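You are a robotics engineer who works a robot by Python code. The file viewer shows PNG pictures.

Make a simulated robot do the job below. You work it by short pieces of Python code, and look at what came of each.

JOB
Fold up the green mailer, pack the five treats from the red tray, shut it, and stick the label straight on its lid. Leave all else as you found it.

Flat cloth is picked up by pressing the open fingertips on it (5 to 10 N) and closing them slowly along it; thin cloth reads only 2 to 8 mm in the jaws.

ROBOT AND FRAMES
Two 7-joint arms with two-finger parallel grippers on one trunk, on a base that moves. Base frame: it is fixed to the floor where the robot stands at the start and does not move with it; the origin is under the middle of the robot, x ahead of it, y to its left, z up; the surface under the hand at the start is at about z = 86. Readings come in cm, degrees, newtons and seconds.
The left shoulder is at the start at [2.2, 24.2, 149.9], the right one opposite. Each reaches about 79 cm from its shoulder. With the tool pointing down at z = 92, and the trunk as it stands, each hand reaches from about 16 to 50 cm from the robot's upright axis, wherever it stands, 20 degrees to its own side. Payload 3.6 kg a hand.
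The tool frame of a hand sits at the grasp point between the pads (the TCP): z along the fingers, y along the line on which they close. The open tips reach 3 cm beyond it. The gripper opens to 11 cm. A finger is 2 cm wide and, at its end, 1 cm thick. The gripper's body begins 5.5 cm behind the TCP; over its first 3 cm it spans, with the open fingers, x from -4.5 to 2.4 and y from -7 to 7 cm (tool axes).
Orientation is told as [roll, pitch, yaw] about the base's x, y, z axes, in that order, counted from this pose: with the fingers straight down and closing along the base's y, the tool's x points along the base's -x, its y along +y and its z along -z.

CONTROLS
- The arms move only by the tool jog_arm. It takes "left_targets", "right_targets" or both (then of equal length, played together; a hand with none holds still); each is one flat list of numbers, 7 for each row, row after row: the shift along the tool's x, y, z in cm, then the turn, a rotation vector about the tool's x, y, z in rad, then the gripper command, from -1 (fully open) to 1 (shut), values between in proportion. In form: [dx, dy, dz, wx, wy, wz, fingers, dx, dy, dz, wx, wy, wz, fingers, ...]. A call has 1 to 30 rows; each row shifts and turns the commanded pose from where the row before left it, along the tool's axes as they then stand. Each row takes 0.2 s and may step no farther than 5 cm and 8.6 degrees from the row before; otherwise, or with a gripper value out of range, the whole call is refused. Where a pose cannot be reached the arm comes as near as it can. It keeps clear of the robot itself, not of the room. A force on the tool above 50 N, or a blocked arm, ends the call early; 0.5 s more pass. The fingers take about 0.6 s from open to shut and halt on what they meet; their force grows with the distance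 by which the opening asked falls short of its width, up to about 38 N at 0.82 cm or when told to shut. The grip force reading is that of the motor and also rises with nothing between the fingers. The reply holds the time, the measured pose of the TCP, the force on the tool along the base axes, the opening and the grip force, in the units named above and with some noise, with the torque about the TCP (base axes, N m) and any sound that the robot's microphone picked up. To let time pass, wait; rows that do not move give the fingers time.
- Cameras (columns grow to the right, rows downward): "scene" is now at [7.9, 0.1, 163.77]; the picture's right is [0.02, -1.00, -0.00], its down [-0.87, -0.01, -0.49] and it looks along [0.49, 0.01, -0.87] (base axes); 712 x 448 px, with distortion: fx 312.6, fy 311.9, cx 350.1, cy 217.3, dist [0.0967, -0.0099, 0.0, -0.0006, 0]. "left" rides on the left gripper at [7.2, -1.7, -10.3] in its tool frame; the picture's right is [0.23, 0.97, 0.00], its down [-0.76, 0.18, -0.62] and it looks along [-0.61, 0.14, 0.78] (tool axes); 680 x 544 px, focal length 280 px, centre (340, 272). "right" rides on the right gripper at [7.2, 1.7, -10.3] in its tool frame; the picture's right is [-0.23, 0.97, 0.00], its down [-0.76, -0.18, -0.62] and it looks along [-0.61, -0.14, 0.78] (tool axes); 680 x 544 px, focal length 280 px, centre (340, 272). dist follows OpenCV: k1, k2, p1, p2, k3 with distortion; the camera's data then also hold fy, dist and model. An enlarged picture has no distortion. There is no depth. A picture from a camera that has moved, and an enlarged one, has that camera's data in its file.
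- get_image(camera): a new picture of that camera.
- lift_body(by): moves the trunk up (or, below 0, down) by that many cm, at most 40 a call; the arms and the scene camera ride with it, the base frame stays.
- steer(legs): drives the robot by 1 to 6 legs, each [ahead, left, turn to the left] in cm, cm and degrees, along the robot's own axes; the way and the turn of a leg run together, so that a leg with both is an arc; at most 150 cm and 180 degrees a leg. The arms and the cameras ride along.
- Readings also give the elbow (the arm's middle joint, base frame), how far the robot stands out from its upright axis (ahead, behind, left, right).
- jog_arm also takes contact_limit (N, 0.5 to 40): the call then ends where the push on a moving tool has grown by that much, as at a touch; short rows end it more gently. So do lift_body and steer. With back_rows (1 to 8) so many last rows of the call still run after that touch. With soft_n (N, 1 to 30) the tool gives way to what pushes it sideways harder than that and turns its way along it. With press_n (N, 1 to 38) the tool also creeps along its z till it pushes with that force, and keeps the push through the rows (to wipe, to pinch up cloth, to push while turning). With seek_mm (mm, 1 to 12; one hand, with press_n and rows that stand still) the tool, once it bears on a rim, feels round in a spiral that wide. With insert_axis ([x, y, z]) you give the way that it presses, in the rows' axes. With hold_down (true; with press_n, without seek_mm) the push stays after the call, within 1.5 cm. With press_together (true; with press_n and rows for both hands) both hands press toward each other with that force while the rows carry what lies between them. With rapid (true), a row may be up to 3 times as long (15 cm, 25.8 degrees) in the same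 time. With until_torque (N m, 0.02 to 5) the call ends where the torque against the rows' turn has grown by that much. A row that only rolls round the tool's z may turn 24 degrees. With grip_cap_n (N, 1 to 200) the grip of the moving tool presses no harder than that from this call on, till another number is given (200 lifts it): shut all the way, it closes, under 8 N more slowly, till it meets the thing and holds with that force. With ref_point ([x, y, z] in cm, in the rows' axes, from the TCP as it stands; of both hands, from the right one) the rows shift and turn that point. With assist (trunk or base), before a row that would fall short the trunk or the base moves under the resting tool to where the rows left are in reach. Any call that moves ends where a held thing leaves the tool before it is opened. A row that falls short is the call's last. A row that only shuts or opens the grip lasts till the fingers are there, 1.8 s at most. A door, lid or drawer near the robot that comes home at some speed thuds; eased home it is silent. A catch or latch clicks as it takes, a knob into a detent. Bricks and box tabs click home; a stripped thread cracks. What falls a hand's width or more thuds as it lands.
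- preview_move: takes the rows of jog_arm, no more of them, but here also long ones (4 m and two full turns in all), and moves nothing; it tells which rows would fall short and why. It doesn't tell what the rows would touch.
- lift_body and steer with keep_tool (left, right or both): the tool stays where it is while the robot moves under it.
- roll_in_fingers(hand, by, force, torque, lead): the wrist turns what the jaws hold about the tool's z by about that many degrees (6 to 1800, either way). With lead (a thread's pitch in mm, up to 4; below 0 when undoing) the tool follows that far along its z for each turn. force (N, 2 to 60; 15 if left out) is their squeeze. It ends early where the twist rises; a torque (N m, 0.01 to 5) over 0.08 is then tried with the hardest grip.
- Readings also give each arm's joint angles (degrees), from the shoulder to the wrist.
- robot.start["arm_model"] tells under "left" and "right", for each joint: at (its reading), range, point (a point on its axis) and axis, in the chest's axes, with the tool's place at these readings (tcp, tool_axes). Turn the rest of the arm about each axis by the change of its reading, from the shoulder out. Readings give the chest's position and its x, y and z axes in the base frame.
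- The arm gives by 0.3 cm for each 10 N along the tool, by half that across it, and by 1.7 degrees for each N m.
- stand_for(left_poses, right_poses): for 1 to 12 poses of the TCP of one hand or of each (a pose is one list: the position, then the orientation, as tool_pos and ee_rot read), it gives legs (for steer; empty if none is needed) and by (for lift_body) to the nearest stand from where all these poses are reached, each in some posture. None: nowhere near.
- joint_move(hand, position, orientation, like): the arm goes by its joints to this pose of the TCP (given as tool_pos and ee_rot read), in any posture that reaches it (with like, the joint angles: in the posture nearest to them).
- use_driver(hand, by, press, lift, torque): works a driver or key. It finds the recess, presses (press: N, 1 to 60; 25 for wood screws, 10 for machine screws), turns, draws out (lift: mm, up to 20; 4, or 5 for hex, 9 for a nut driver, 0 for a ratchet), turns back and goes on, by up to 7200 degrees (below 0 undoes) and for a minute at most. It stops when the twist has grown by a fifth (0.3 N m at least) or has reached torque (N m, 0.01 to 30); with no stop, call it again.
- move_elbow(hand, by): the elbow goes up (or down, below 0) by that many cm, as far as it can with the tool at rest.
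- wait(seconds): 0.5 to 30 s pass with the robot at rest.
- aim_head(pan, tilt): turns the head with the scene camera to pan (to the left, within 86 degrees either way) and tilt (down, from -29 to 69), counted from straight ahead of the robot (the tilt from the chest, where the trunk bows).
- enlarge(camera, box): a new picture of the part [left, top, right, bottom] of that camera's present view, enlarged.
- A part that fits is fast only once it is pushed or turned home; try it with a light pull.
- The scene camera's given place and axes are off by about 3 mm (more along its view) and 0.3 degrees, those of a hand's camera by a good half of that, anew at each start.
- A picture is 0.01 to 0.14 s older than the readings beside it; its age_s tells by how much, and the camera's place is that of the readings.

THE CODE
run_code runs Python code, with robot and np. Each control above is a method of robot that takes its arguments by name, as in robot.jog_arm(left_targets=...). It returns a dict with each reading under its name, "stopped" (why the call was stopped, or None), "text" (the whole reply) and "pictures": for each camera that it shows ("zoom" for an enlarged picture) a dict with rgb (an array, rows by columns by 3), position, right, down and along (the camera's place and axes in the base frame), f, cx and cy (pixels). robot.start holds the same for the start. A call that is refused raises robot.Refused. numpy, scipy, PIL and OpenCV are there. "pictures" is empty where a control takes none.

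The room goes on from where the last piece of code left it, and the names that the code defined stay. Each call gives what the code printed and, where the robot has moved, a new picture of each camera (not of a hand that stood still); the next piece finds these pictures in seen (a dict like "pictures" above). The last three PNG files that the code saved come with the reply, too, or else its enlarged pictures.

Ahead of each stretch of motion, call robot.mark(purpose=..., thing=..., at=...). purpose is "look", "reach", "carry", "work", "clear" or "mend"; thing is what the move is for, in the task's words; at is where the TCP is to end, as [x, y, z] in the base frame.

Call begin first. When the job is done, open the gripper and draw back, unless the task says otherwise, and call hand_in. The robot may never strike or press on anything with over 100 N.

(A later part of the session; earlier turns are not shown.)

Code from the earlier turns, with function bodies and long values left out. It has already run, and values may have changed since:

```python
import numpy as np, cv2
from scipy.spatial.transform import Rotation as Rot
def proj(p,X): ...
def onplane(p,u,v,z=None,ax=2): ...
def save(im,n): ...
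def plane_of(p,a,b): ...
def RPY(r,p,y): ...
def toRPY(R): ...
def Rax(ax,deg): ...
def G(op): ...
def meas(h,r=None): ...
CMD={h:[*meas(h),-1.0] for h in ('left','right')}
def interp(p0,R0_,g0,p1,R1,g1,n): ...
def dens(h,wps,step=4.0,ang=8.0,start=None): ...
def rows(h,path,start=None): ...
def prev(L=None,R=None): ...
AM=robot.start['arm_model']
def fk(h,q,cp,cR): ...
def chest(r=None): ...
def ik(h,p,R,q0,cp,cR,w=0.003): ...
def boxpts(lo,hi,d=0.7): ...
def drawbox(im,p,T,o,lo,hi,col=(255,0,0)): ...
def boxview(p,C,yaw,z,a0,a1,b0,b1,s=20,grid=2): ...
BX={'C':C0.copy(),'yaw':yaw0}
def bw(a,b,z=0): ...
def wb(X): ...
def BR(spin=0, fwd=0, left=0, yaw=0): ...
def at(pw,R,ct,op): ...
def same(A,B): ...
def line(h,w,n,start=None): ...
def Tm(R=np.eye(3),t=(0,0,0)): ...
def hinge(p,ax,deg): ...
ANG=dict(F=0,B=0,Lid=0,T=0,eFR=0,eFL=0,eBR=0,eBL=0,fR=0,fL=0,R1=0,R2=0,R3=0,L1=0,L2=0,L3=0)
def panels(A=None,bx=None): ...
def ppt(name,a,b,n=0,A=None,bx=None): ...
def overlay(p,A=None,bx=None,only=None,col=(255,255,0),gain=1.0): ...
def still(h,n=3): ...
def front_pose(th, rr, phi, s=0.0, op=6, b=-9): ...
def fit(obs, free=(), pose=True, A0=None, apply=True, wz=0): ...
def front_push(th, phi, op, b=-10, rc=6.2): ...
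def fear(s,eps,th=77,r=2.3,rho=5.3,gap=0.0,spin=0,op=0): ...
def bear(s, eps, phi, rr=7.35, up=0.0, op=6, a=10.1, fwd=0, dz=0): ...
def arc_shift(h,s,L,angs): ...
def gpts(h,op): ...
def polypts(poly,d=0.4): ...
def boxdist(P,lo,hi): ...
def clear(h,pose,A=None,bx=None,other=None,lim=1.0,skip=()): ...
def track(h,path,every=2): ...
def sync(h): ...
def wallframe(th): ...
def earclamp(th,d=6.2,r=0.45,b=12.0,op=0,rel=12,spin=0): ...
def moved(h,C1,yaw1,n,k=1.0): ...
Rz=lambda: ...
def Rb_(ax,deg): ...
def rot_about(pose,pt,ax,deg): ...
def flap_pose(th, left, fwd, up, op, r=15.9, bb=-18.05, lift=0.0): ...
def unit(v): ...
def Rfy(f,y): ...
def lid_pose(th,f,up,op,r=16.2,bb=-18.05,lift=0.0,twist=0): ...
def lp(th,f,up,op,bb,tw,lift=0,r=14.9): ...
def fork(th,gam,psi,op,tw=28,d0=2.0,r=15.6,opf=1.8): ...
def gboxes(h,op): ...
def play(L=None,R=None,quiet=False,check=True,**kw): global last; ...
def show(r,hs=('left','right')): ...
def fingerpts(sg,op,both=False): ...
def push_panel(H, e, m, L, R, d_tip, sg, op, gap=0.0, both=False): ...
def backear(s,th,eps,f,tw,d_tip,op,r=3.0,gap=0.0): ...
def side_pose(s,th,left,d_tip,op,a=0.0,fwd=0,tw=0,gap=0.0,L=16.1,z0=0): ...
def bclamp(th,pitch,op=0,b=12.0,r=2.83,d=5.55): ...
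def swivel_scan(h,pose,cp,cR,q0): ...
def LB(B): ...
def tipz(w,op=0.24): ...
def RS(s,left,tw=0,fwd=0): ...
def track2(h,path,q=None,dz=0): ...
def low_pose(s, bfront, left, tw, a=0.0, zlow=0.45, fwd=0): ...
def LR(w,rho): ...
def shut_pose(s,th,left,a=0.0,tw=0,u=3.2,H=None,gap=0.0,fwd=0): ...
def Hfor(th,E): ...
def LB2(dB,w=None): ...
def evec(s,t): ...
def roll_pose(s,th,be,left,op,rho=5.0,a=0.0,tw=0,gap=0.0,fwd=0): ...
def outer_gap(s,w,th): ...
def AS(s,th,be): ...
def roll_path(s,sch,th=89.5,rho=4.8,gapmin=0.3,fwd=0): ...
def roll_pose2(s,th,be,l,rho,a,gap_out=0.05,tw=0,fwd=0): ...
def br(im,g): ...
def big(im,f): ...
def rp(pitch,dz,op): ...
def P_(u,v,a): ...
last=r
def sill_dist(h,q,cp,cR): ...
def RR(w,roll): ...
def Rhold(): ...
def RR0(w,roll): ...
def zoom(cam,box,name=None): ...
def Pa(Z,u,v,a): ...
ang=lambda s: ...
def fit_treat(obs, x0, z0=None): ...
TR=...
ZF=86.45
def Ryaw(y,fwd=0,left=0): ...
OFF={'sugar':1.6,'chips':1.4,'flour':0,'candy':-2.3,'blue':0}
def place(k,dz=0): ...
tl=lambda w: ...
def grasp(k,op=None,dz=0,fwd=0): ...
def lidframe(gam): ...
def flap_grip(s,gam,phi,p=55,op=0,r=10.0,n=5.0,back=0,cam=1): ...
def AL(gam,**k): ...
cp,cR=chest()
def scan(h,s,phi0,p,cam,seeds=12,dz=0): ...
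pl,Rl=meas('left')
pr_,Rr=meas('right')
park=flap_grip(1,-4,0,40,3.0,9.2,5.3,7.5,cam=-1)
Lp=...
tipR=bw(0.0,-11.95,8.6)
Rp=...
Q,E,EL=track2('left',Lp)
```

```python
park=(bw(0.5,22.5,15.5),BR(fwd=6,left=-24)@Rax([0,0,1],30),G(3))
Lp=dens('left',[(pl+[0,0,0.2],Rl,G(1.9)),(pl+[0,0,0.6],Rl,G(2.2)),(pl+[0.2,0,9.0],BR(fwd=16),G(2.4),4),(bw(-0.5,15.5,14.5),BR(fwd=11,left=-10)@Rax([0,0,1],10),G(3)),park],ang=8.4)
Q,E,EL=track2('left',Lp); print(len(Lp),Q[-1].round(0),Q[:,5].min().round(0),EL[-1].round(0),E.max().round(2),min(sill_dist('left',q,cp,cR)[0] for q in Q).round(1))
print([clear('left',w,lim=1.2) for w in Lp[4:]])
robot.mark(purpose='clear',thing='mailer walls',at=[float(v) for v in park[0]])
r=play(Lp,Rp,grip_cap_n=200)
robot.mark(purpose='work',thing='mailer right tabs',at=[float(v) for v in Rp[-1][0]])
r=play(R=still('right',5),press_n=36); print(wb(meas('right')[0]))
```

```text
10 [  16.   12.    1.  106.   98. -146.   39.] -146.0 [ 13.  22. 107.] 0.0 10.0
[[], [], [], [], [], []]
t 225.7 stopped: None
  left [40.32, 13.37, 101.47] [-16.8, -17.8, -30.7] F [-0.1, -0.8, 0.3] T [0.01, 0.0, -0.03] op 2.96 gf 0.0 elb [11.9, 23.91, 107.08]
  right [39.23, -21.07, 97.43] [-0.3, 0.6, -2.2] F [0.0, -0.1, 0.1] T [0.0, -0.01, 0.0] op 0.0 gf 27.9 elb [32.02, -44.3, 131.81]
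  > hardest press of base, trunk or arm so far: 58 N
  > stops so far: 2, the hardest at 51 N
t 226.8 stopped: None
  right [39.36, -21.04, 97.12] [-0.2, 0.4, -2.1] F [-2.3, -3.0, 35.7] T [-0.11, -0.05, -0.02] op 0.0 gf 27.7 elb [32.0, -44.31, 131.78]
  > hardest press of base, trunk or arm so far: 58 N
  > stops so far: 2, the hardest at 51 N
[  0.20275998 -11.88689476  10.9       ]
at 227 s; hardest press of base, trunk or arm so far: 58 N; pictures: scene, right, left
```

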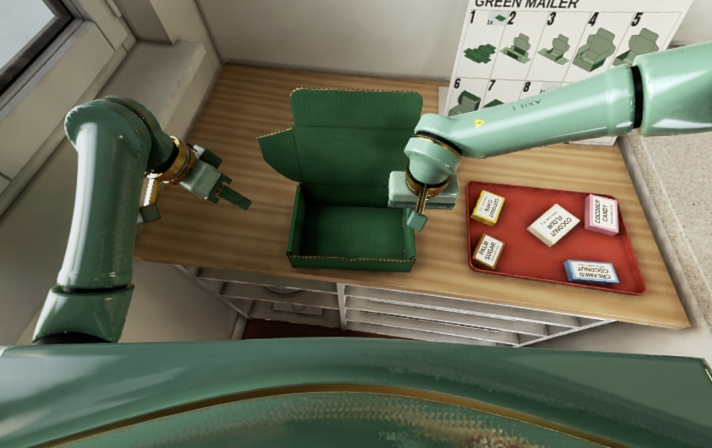

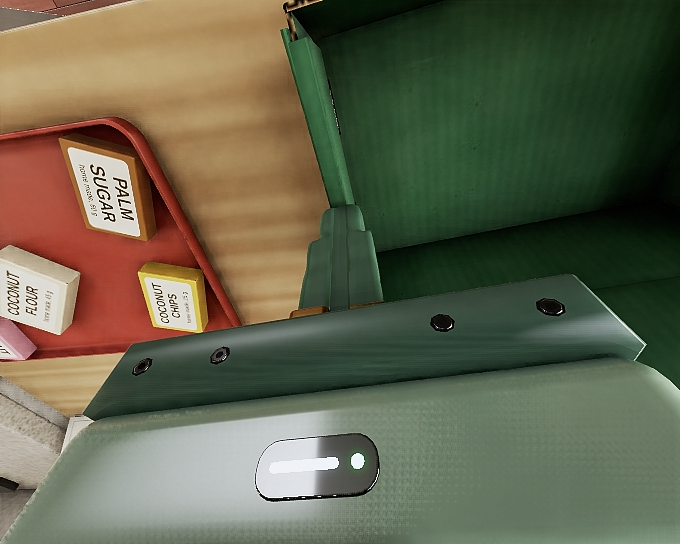

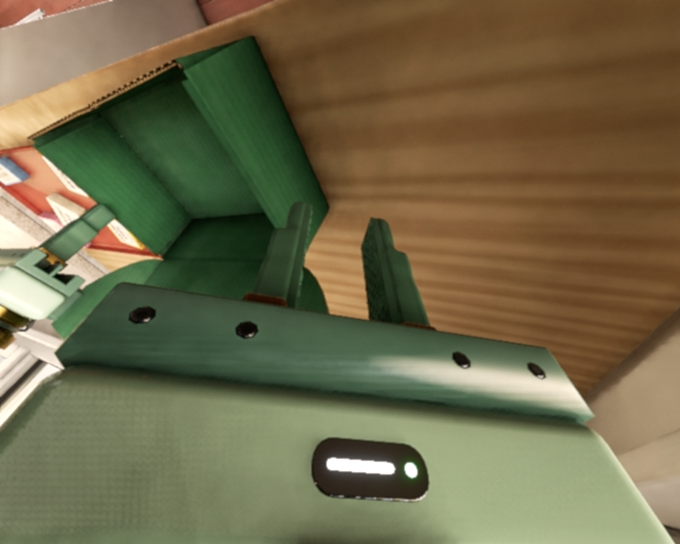

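```python
ZL=zoom('left',[95,105,205,225]); save(big(br(ZL['rgb'],4),1.6),'z0.png')
Z1=zoom('scene',[280,195,425,280]); save(big(br(Z1['rgb'],3.5),2),'z1.png')
Zr=zoom('right',[270,0,380,160]); save(big(br(Zr['rgb'],3),1.6),'z2.png')
```

```text
at 227 s; hardest press of base, trunk or arm so far: 58 N; pictures: z0.png, z1.png, z2.png
```

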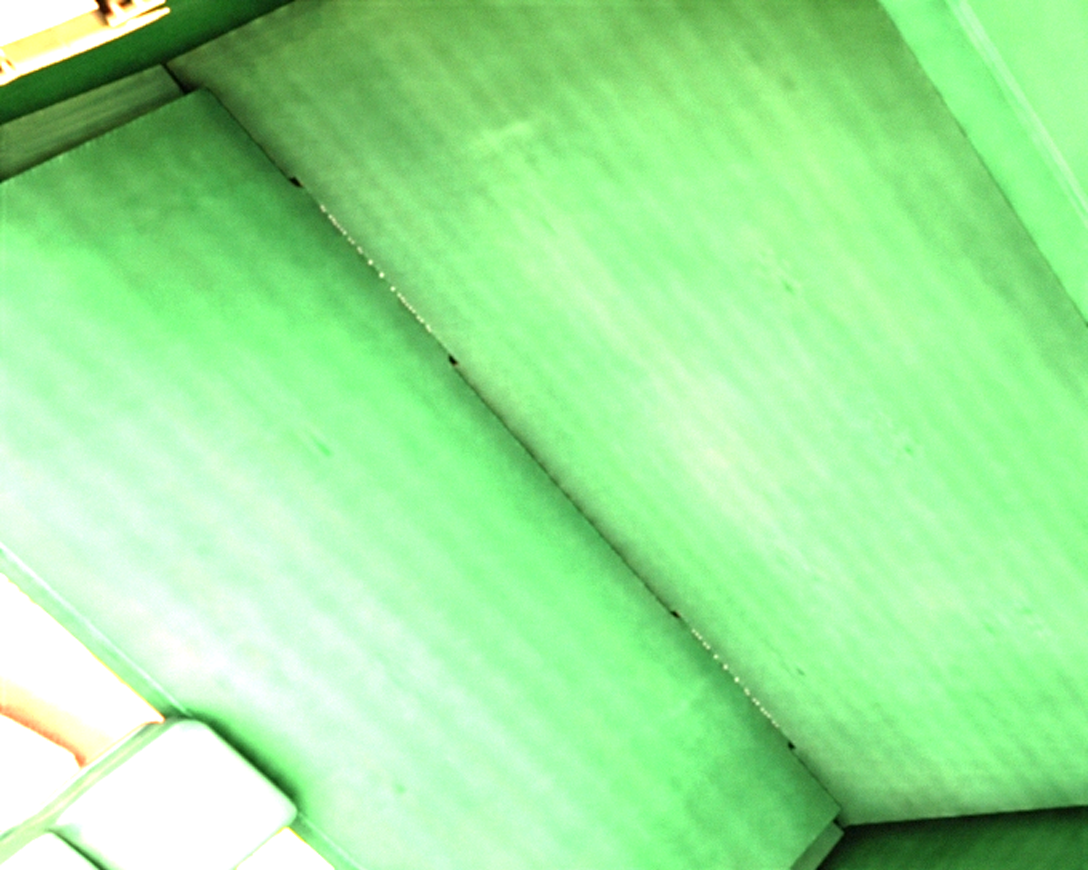

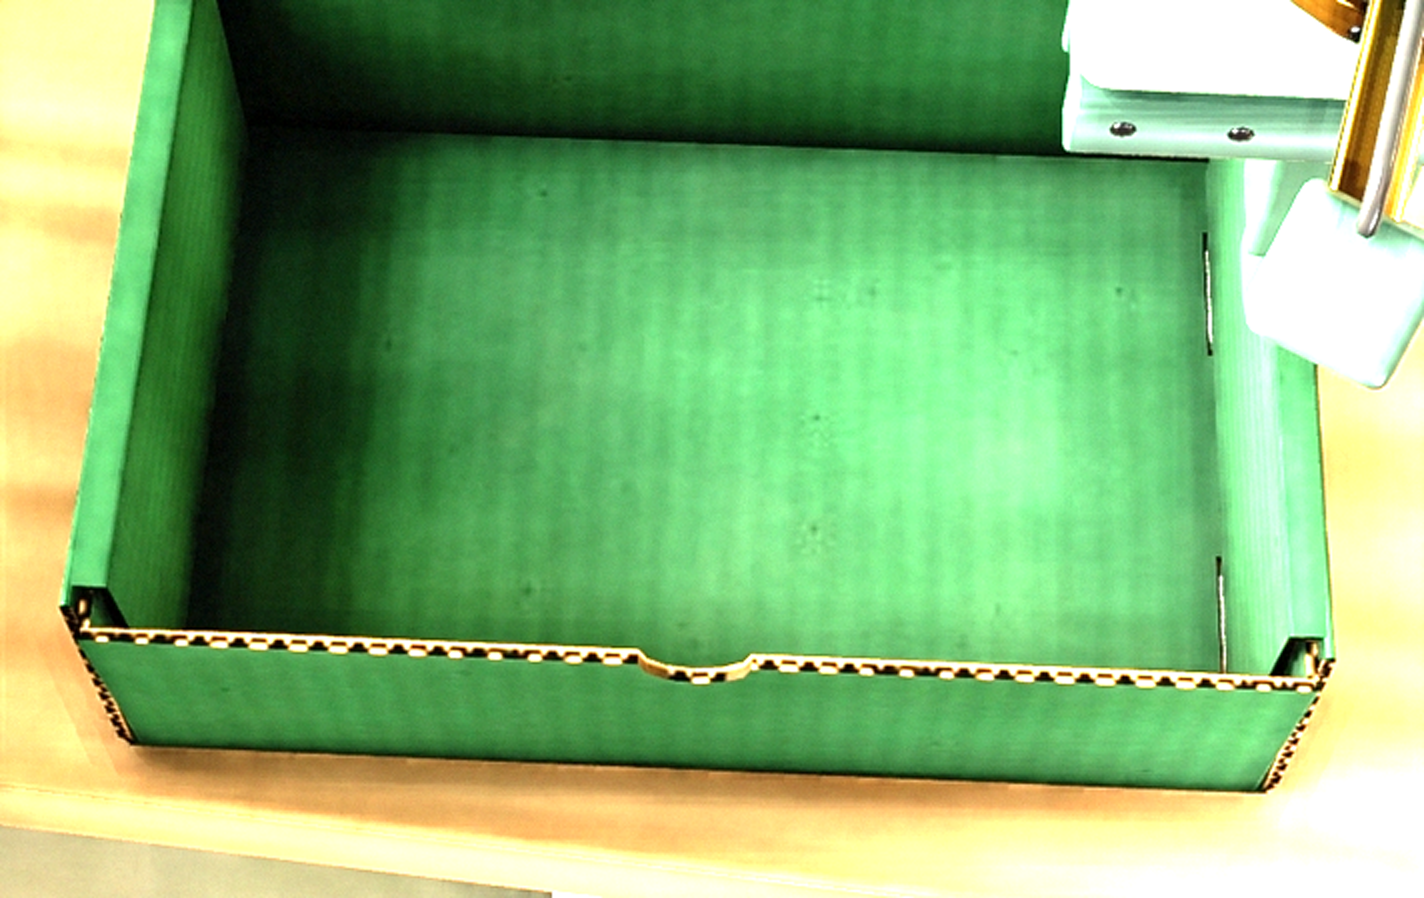

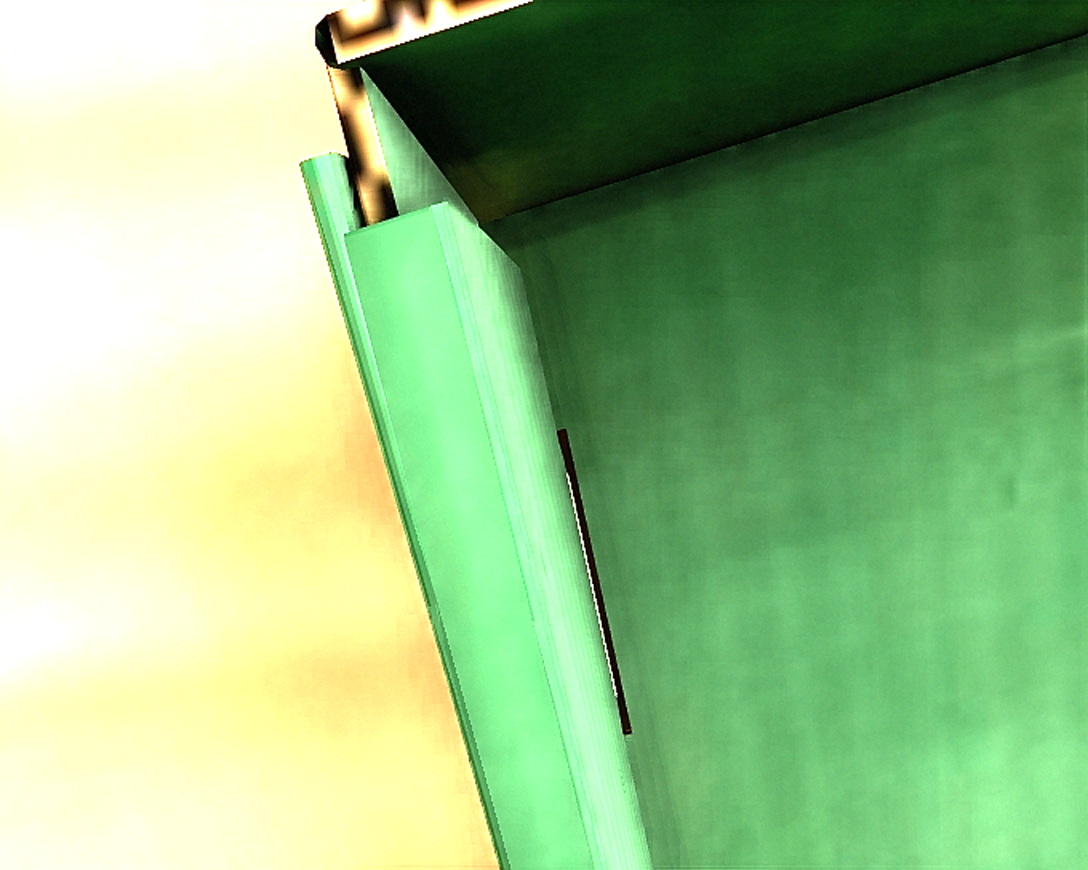

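```python
obs=[(Z1,42,317,'F',-15.5,11.95),(Z1,658,343,'F',-15.5,-11.95),(Z1,65,372,'base',-8.05,12.05),(Z1,634,395.5,'base',-8.05,-12.05),(Z1,123.5,63.5,'base',7.83,11.3),(Z1,603.5,80,'base',7.83,-11.35)]
fit(obs,free=('F',))
sync('right'); CMD['right'][2]=1.0; pr_,Rr=meas('right')
def chk(h,P,lim=1.2,skip=('treats','tray'),A=None):
    for i,w in enumerate(P):
        c=[x for x in clear(h,w,lim=lim,skip=skip,A=A) if x[1]!='table']
        if c: print(i,w[0].round(1),c)
g=grasp('flour',7.6)
Rp=dens('right',[(pr_+[0,-0.3,2.2],Rr,G(1)),(np.array([39.3,-31,99.5]),Ryaw(-16),G(5)),(g[0]+[-0.6,3.5,7],Ryaw(-46),G(7.6)),(g[0]+[0,0,3.5],g[1],g[2]),(g[0],g[1],g[2],1.8)],step=4.6)
chk('right',Rp); print(len(Rp))
robot.mark(purpose='reach',thing='coconut flour',at=[float(v) for v in g[0]])
r=play(R=Rp); print(g[0])
```

```text
C [39.47 -8.99 86.22] yaw -1.57 {'F': np.float64(84.9)} res [0.03 0.02 0.24 0.23 0.24 0.24]
2 [ 39.3 -27.8  99.4] [('lump', 'fR', 1.0)]
13
t 229.9 stopped: None
  right [42.24, -52.95, 89.59] [-0.7, 0.4, -50.7] F [-0.5, 0.2, 0.5] T [0.02, 0.01, 0.02] op 7.6 gf 0.1 elb [21.81, -56.99, 128.25]
  > hardest press of base, trunk or arm so far: 58 N
  > stops so far: 2, the hardest at 51 N
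[ 42.47 -52.83  89.8 ]
at 230 s; hardest press of base, trunk or arm so far: 58 N; pictures: scene, right
```

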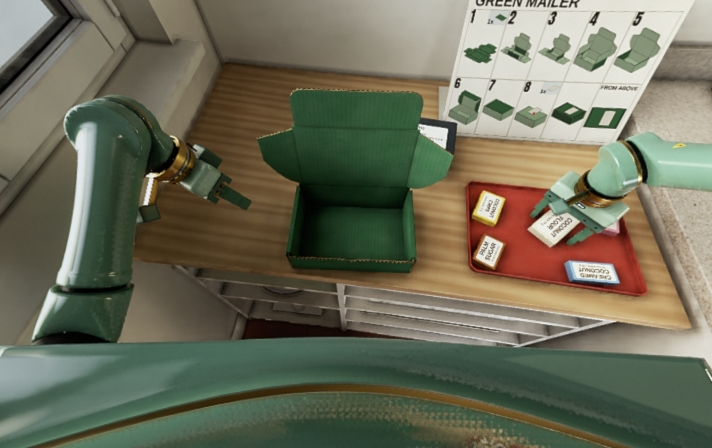

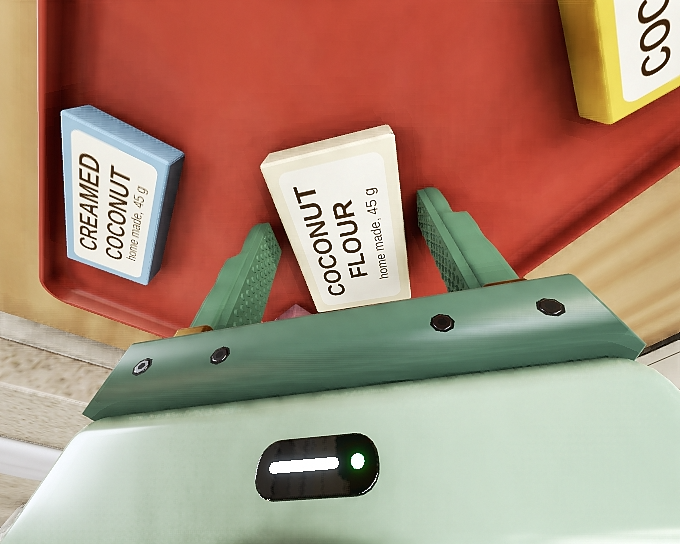

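```python
def pick(cap=16):
    sync('right'); p,R,g=CMD['right']
    r=play(R=[(p,R,1.0)],grip_cap_n=cap); return r
def carry(k,hb,a,b,zb,fwd=0,yaw_mid=None,goff=0.0):
    # hb: TCP height above the treat's bottom; (a,b,zb): treat centre in the box; goff: TCP ahead of the centre
    p,R,_=CMD['right']; y0=toRPY(R)[2] if yaw_mid is None else yaw_mid
    e=(bw(a+goff,b,zb+hb+0.06),BR(fwd=fwd),1.0); zt=94.2+hb+1.9; xm=min(39.0+goff,e[0][0]+1.5)
    wps=[(p+[0,0,3.0],R,1.0,3.0)]
    if p[1]<-45: wps+=[(np.array([(p[0]+xm)/2,p[1]*0.55-31*0.45,zt-2.0]),Ryaw(y0*0.6,fwd),1.0)]
    else: wps+=[(np.array([(p[0]+xm)/2,p[1]+2.5,zt-1.5]),Ryaw(y0*0.7,fwd),1.0)]
    wps+=[(np.array([xm,-30,zt]),Ryaw(y0*0.2+BX['yaw'],fwd),1.0),(np.array([xm,-18.5,zt]),e[1],1.0),(e[0]+[-0.3,-0.3,zt-e[0][2]-2.2],e[1],1.0),(e[0]+[0,0,1.6],e[1],1.0,3.5),(e[0],e[1],1.0,0.8)]
    return dens('right',wps,step=4.6)
r=pick()
hb=meas('right')[0][2]-ZF; print(hb)
Rp=carry('flour',hb,2.6,3.7,0)
chk('right',[(p,R,G(5.4)) for p,R,g in Rp],skip=('treats','tray','base')); print(len(Rp))
robot.mark(purpose='carry',thing='coconut flour',at=[float(v) for v in Rp[-1][0]])
r=play(R=Rp)
```

```text
t 231.2 stopped: None
  right [42.27, -53.0, 89.61] [-0.6, 0.1, -50.6] F [-0.2, 0.0, 0.2] T [-0.03, 0.03, 0.02] op 5.51 gf 9.9 elb [21.95, -56.99, 128.62]
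  > hardest press of base, trunk or arm so far: 58 N
  > stops so far: 2, the hardest at 51 N
3.1599999999999966
17
t 235.1 stopped: None
  right [42.27, -5.39, 89.52] [0.0, 0.0, -1.5] F [-0.1, 0.9, 1.1] T [0.03, 0.08, 0.0] op 5.48 gf 14.5 elb [31.18, -27.48, 123.64]
  > hardest press of base, trunk or arm so far: 58 N
  > stops so far: 2, the hardest at 51 N
at 235 s; hardest press of base, trunk or arm so far: 58 N; pictures: scene, right
```

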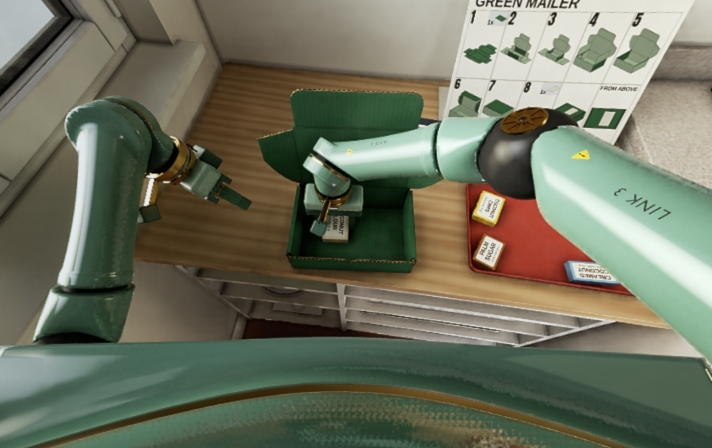

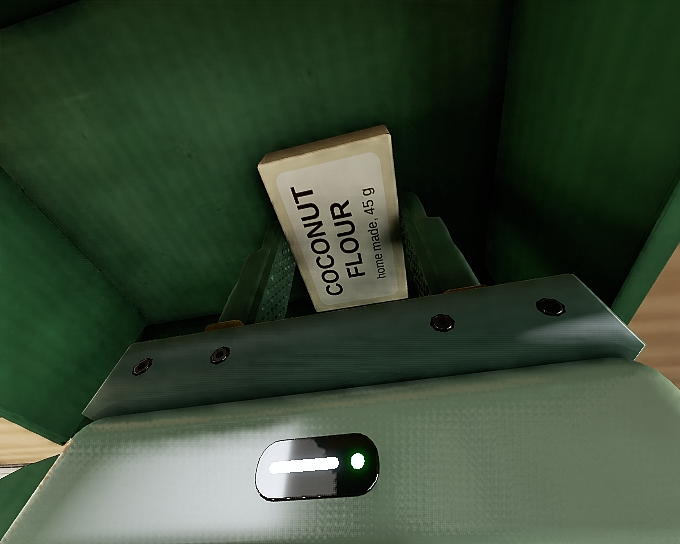

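```python
def leave_to(g,op_rel,hover=3.2,far=True):
    sync('right'); p,R,_=CMD['right']; CMD['right'][2]=1.0
    wps=[(p,R,G(op_rel)),(p+[-0.3,0,4.0],R,G(op_rel)),(np.array([min(p[0]-1.0,40.5),p[1]-2.0,98.2]),R,G(op_rel))]
    yg=toRPY(g[1])[2]; Rm=Rot.from_matrix(R.T@g[1]).as_rotvec()
    mid=lambda f: R@Rot.from_rotvec(Rm*f).as_matrix()
    wps+=[(np.array([38.8,-18.5,99.3]),mid(0.05),g[2]),(np.array([38.6,-28.5,99.2]),mid(0.3),g[2])]
    d=g[0]-np.array([38.6,-28.5,0]); 
    wps+=[(g[0]+np.array([-0.15*d[0],-0.15*d[1],hover+3.0]),mid(0.92),g[2]),(g[0]+[0,0,hover],g[1],g[2])]
    return dens('right',wps,step=4.8)
g=grasp('candy',6.6,0,12)
Rp=leave_to(g,6.9); chk('right',Rp,skip=('treats','tray','base')); print(len(Rp))
robot.mark(purpose='reach',thing='coconut candy',at=[float(v) for v in g[0]])
r=play(R=Rp); print(r['right_joint angles'])
```

```text
0 [42.3 -5.4 89.5] [('lump', 'Lid', 1.1)]
19
t 239.7 stopped: None
  right [42.33, -62.48, 92.62] [-0.1, -12.0, -19.3] F [0.4, 0.6, 0.8] T [-0.01, 0.0, 0.0] op 6.6 gf 0.0 elb [16.9, -60.77, 130.67]
  > hardest press of base, trunk or arm so far: 58 N
  > stops so far: 2, the hardest at 51 N
[76.7, 66.1, -118.6, 73.7, -103.1, 42.7, -158.7]
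at 240 s; hardest press of base, trunk or arm so far: 58 N; pictures: scene, right
```

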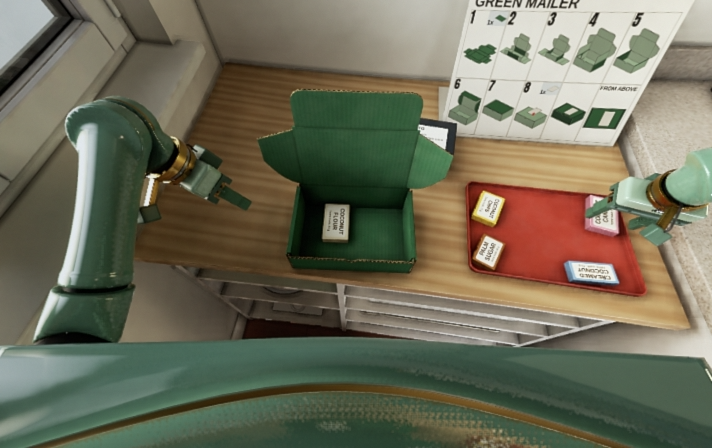

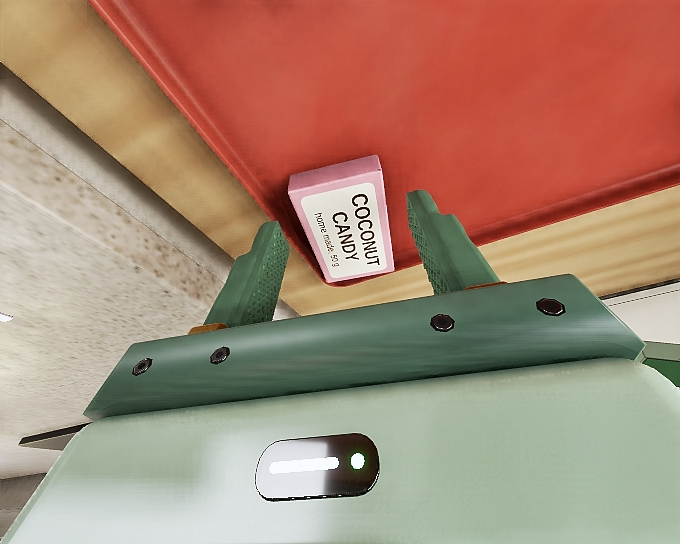

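```python
def landing(g,box,name='z0.png',k=None):
    Z=zoom('right',box); im=big(Z['rgb'],2).copy(); op=(1-g[2])*5.5
    for s in (1,-1):
        for col,dz in (((255,255,0),0),((0,255,255),0.7)):
            C=np.array([[x,s*(op/2+y),3-dz] for x,y in ((-1,0),(1,0),(1,1),(-1,1))])@g[1].T+g[0]
            cv2.polylines(im,[(proj(Z,C)*2).round().astype(np.int32)],True,col,1,cv2.LINE_AA)
    if k:
        x,y,yaw,L,W,H=TR[k]
        for z in (ZF,ZF+H):
            C=np.array([[sx*L/2,sy*W/2,0] for sx,sy in ((-1,-1),(1,-1),(1,1),(-1,1))])@Rax([0,0,1],yaw).T+[x,y,z]
            cv2.polylines(im,[(proj(Z,C)*2).round().astype(np.int32)],True,(0,255,0),1,cv2.LINE_AA)
    save(im,name); return Z
Z=landing(g,[220,120,440,300],k='candy')
```

```text
at 240 s; hardest press of base, trunk or arm so far: 58 N; pictures: z0.png
```

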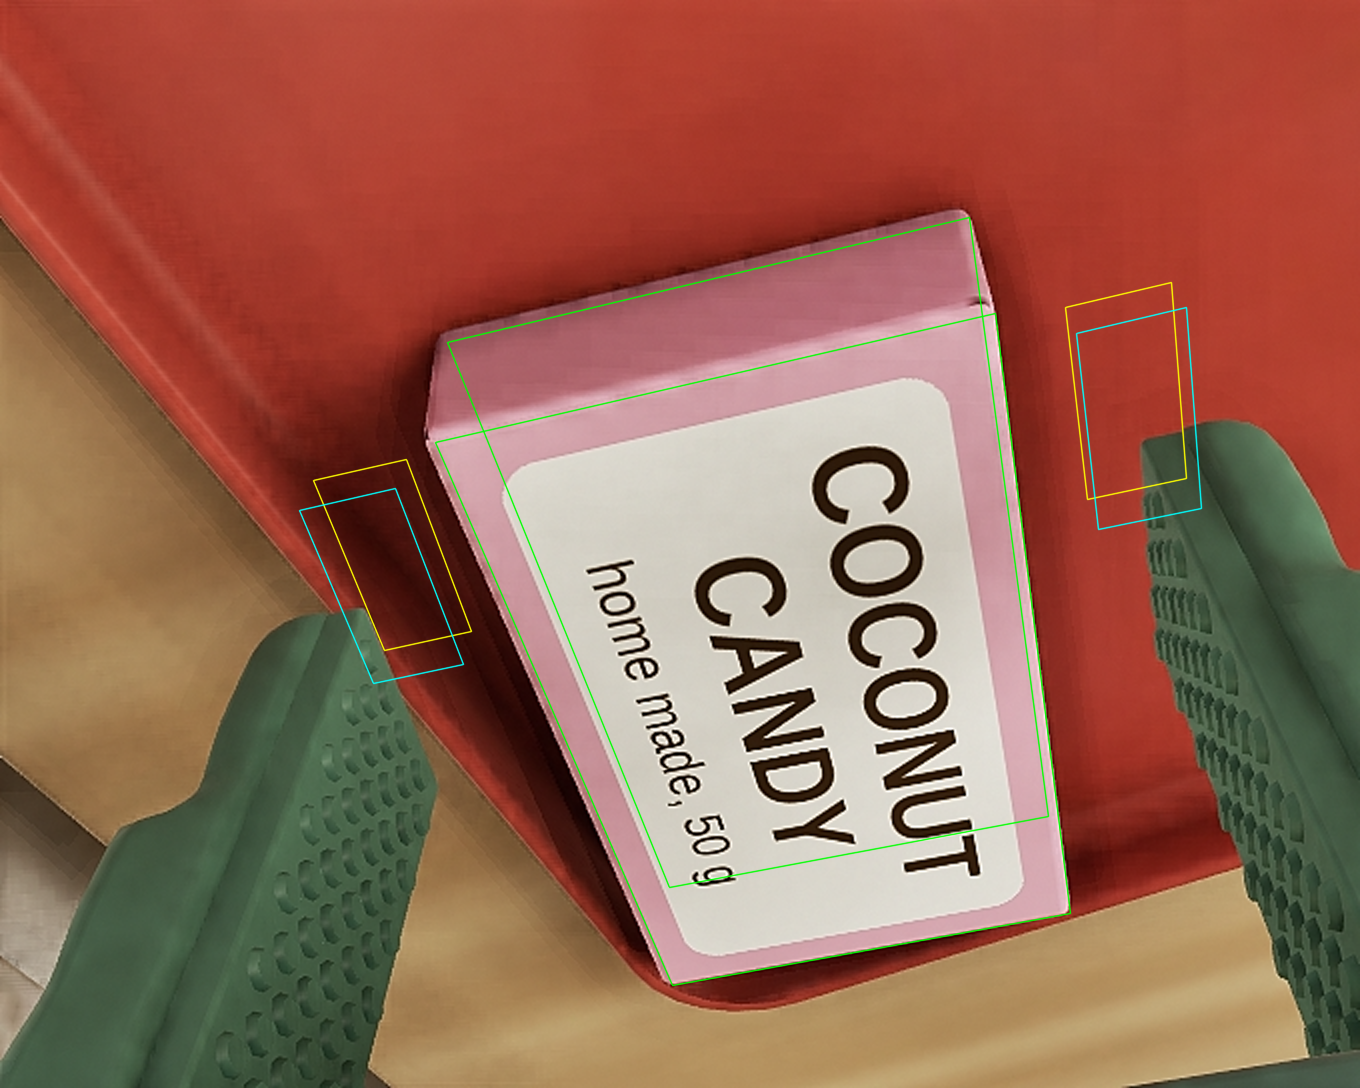

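```python
g=grasp('candy',6.1,0.05,12); g=(g[0]+Rax([0,0,1],-19)@np.array([-0.15,0.05,0]),g[1],g[2])
sync('right'); CMD['right'][2]=G(6.6)
Rp=dens('right',[(g[0]+[0,0,2.0],g[1],g[2]),(g[0],g[1],g[2],0.7)])
r=play(R=Rp,contact_limit=6)
if not r['stopped']:
    r=pick(); print(meas('right')[0],g[0])
```

```text
t 241.1 stopped: None
  right [42.48, -62.37, 90.29] [0.0, -12.0, -18.8] F [1.0, 0.2, 0.5] T [0.01, -0.05, -0.02] op 6.22 gf 0.0 elb [18.07, -59.88, 129.07]
  > hardest press of base, trunk or arm so far: 58 N
  > stops so far: 2, the hardest at 51 N
t 242.3 stopped: None
  right [42.39, -62.3, 90.27] [0.2, -12.2, -18.9] F [-0.5, 0.7, -0.2] T [0.01, 0.05, 0.03] op 5.18 gf 13.5 elb [17.49, -59.69, 129.01]
  > hardest press of base, trunk or arm so far: 58 N
  > stops so far: 2, the hardest at 51 N
[ 42.39 -62.3   90.27] [ 42.4100048  -62.30201382  89.99235449]
at 242 s; hardest press of base, trunk or arm so far: 58 N; pictures: scene, right
```

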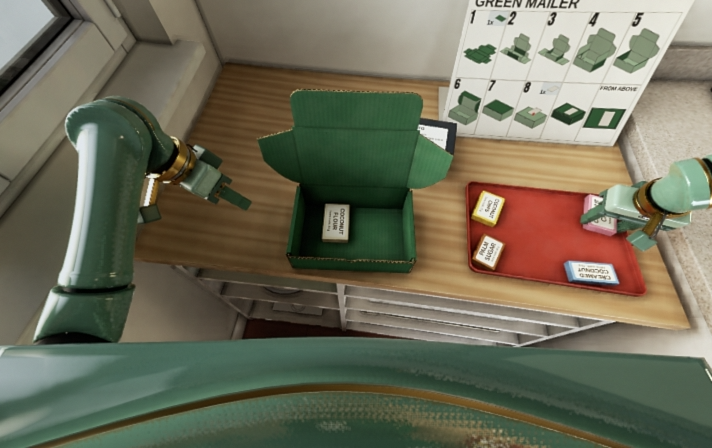

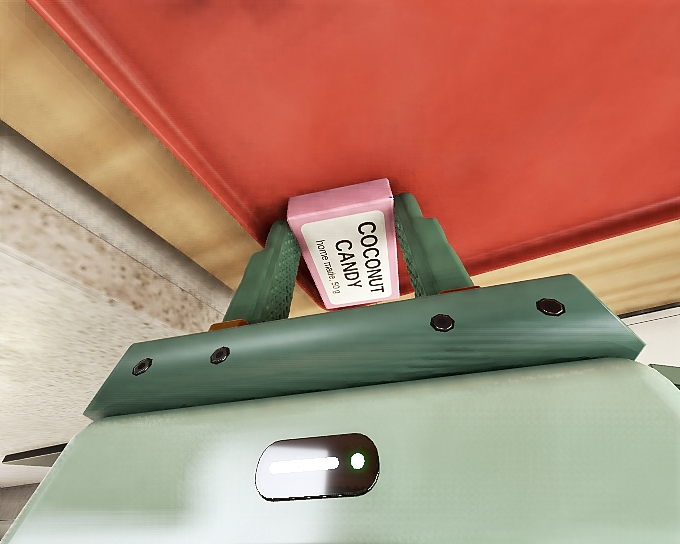

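```python
def goff_of(k):
    x,y,yaw,L,W,H=TR[k]; d=meas('right')[0][:2]-np.array([x,y]); yy=np.radians(yaw+(90 if k=='blue' else 0)); return float(d@np.array([np.cos(yy),np.sin(yy)]))
sync('right'); CMD['right'][2]=1.0
hb=meas('right')[0][2]-ZF; go=goff_of('candy'); print(hb,go)
Rp=carry('candy',hb,2.7,-3.8,0,fwd=12,goff=go)
chk('right',[(p,R,G(5.2)) for p,R,g in Rp],skip=('treats','tray','base')); print(len(Rp))
robot.mark(purpose='carry',thing='coconut candy',at=[float(v) for v in Rp[-1][0]])
r=play(R=Rp,grip_cap_n=22); print(Rp[-1][0])
```

```text
3.819999999999993 -3.0933056171740247
19
t 246.4 stopped: None
  right [38.96, -12.79, 90.15] [0.1, -11.8, -1.4] F [-0.1, 0.3, -0.5] T [-0.01, 0.04, -0.02] op 5.11 gf 22.3 elb [31.6, -37.46, 123.62]
  > hardest press of base, trunk or arm so far: 58 N
  > stops so far: 2, the hardest at 51 N
[ 38.97236708 -12.78261277  90.1       ]
at 246 s; hardest press of base, trunk or arm so far: 58 N; pictures: scene, right
```

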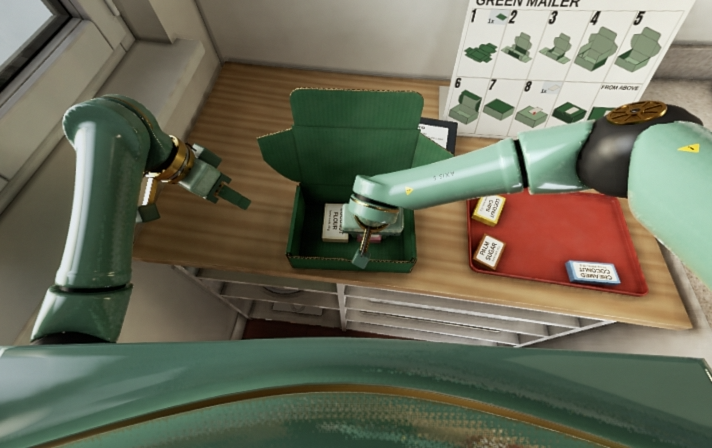

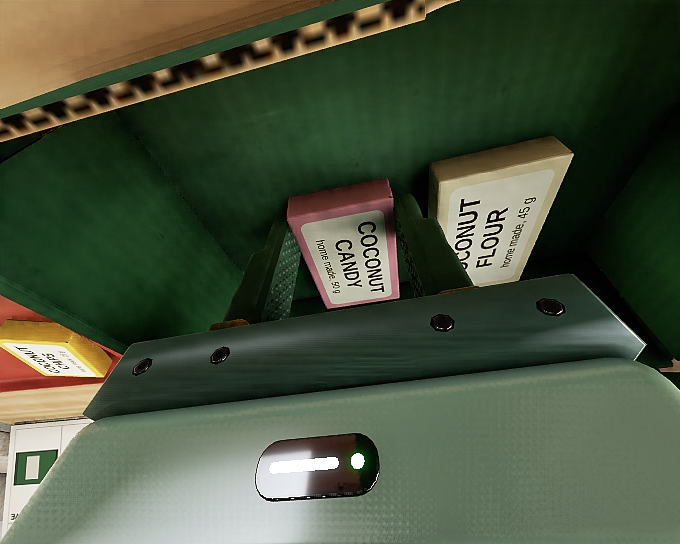

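```python
g=grasp('blue',9.7)
Rp=leave_to(g,6.1)+dens('right',[(g[0],g[1],g[2],1.6)],start=(g[0]+[0,0,3.2],g[1],g[2])); chk('right',Rp,skip=('treats','tray','base')); print(len(Rp))
robot.mark(purpose='reach',thing='creamed coconut',at=[float(v) for v in g[0]])
r=play(R=Rp); print(g[0])
```

```text
17
t 250.5 stopped: None
  right [31.63, -56.76, 89.85] [-0.1, -0.1, -3.9] F [-0.2, 0.4, -0.7] T [0.01, 0.0, 0.01] op 9.75 gf 0.1 elb [13.88, -62.06, 131.16]
  > hardest press of base, trunk or arm so far: 58 N
  > stops so far: 2, the hardest at 51 N
[ 31.95 -56.65  89.8 ]
at 251 s; hardest press of base, trunk or arm so far: 58 N; pictures: scene, right
```

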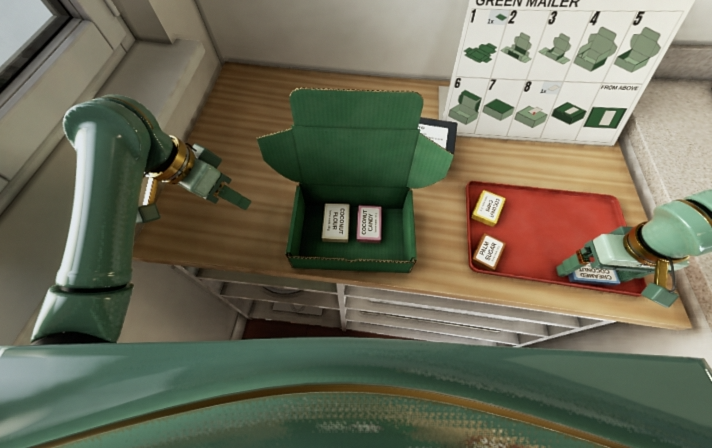

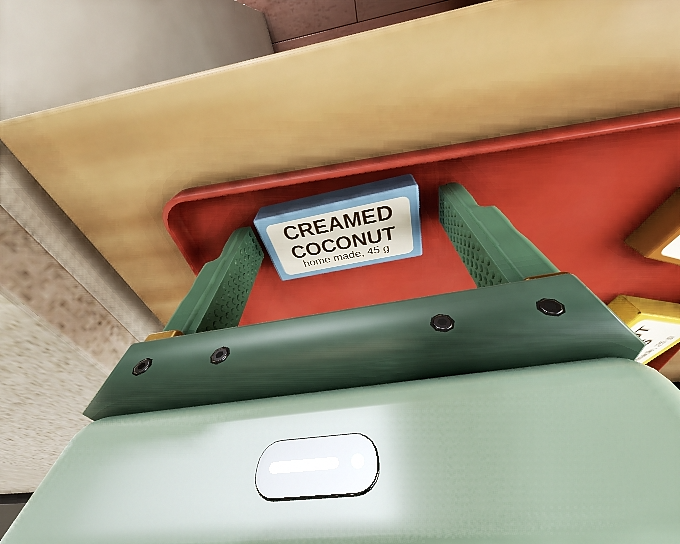

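```python
Zb=zoom('scene',[280,190,425,280]); save(big(br(Zb['rgb'],1.8),2),'z0.png')
r=pick(18)
hb=meas('right')[0][2]-ZF; go=goff_of('blue'); print(hb,go)
Rp=carry('blue',hb,-4.25,-0.2,0,goff=go)
chk('right',[(p,R,G(8)) for p,R,g in Rp],skip=('treats','tray','base')); print(len(Rp))
robot.mark(purpose='carry',thing='creamed coconut',at=[float(v) for v in Rp[-1][0]])
r=play(R=Rp); print(Rp[-1][0])
```

```text
t 252.2 stopped: None
  right [31.67, -56.76, 89.84] [-0.1, 0.0, -3.9] F [-1.7, 0.3, 3.4] T [0.03, 0.01, 0.01] op 7.95 gf 18.5 elb [13.86, -62.28, 131.09]
  > hardest press of base, trunk or arm so far: 58 N
  > stops so far: 2, the hardest at 51 N
3.3900000000000006 -0.2727624042092861
18
t 256.3 stopped: None
  right [34.74, -8.8, 89.77] [-0.2, 0.1, -1.4] F [-0.4, -0.4, 1.3] T [0.1, -0.01, 0.05] op 7.95 gf 18.7 elb [31.36, -34.14, 123.41]
  > hardest press of base, trunk or arm so far: 58 N
  > stops so far: 2, the hardest at 51 N
[34.94299607 -9.07093086 89.67      ]
at 256 s; hardest press of base, trunk or arm so far: 58 N; pictures: scene, right, z0.png
```

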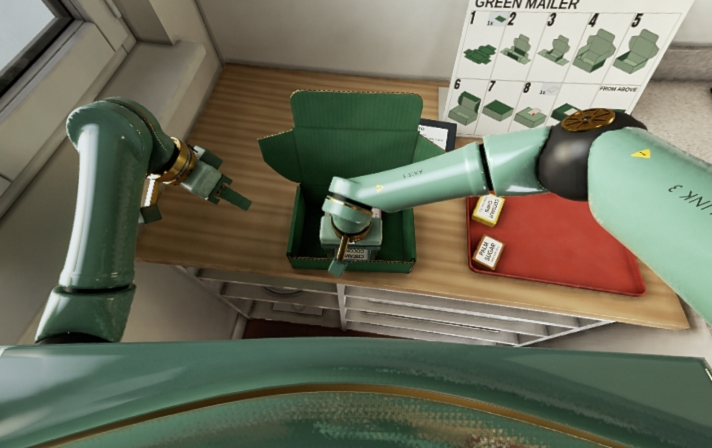

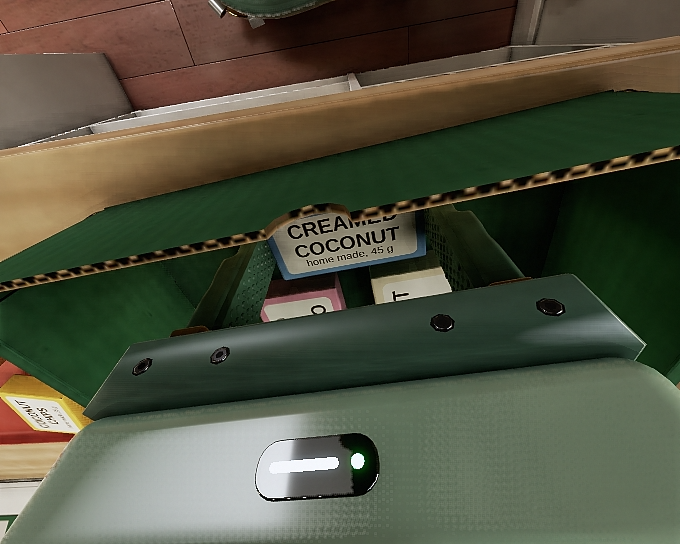

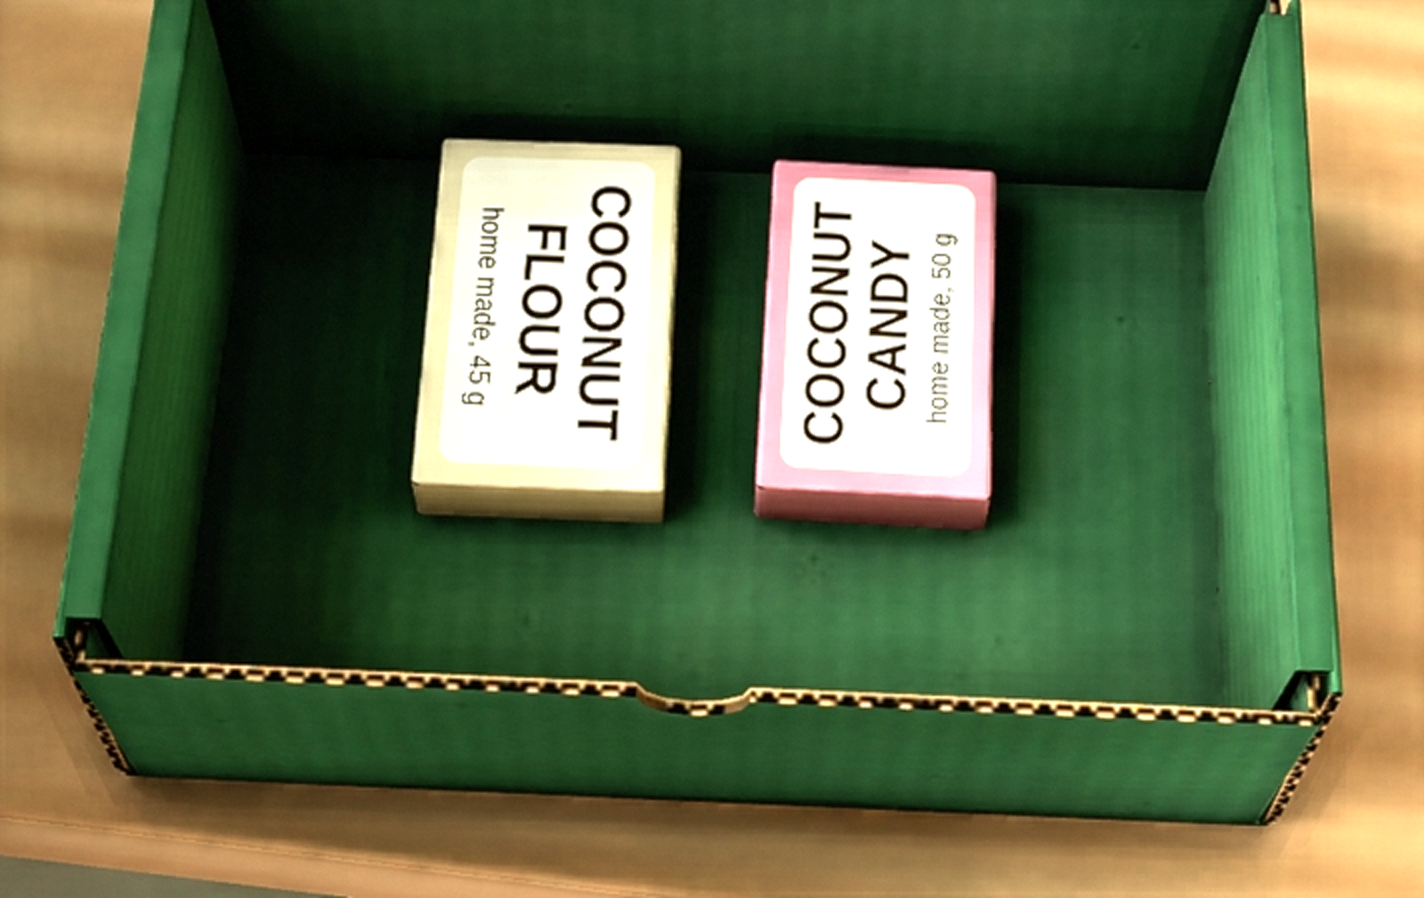

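```python
for u,v in ((443,139),(681,147),(664,490),(412,483),(775,160),(996,171),(990,498),(756,487)): print(wb(onplane(Zb,u/2,v/2,86.22+1.63))[:2].round(2),end=' ')
g=grasp('chips',6.2,0.05)
Rp=leave_to(g,9.0); chk('right',Rp,skip=('treats','tray','base')); print(len(Rp))
robot.mark(purpose='reach',thing='coconut chips',at=[float(v) for v in g[0]])
r=play(R=Rp); print(g[0])
Z=landing(g,[240,120,460,300],k='chips')
```

```text
[7.38 6.6 ] [7.4 1. ] [-1.49  0.98] [-1.56  6.55] [ 7.14 -1.21] [ 7.06 -6.38] [-1.37 -6.2 ] [-1.33 -1.04] 9 [ 41.2 -31.9  98.2] [('body', 'fR', 0.8)]
13
t 260.3 stopped: None
  right [48.43, -40.67, 92.92] [0.5, -0.1, -26.7] F [0.2, 1.5, 0.5] T [-0.02, 0.03, 0.03] op 6.21 gf 0.0 elb [26.86, -52.04, 128.2]
  > hardest press of base, trunk or arm so far: 58 N
  > stops so far: 2, the hardest at 51 N
[ 47.94740913 -40.5655867   89.85      ]
at 260 s; hardest press of base, trunk or arm so far: 58 N; pictures: scene, right, z0.png
```

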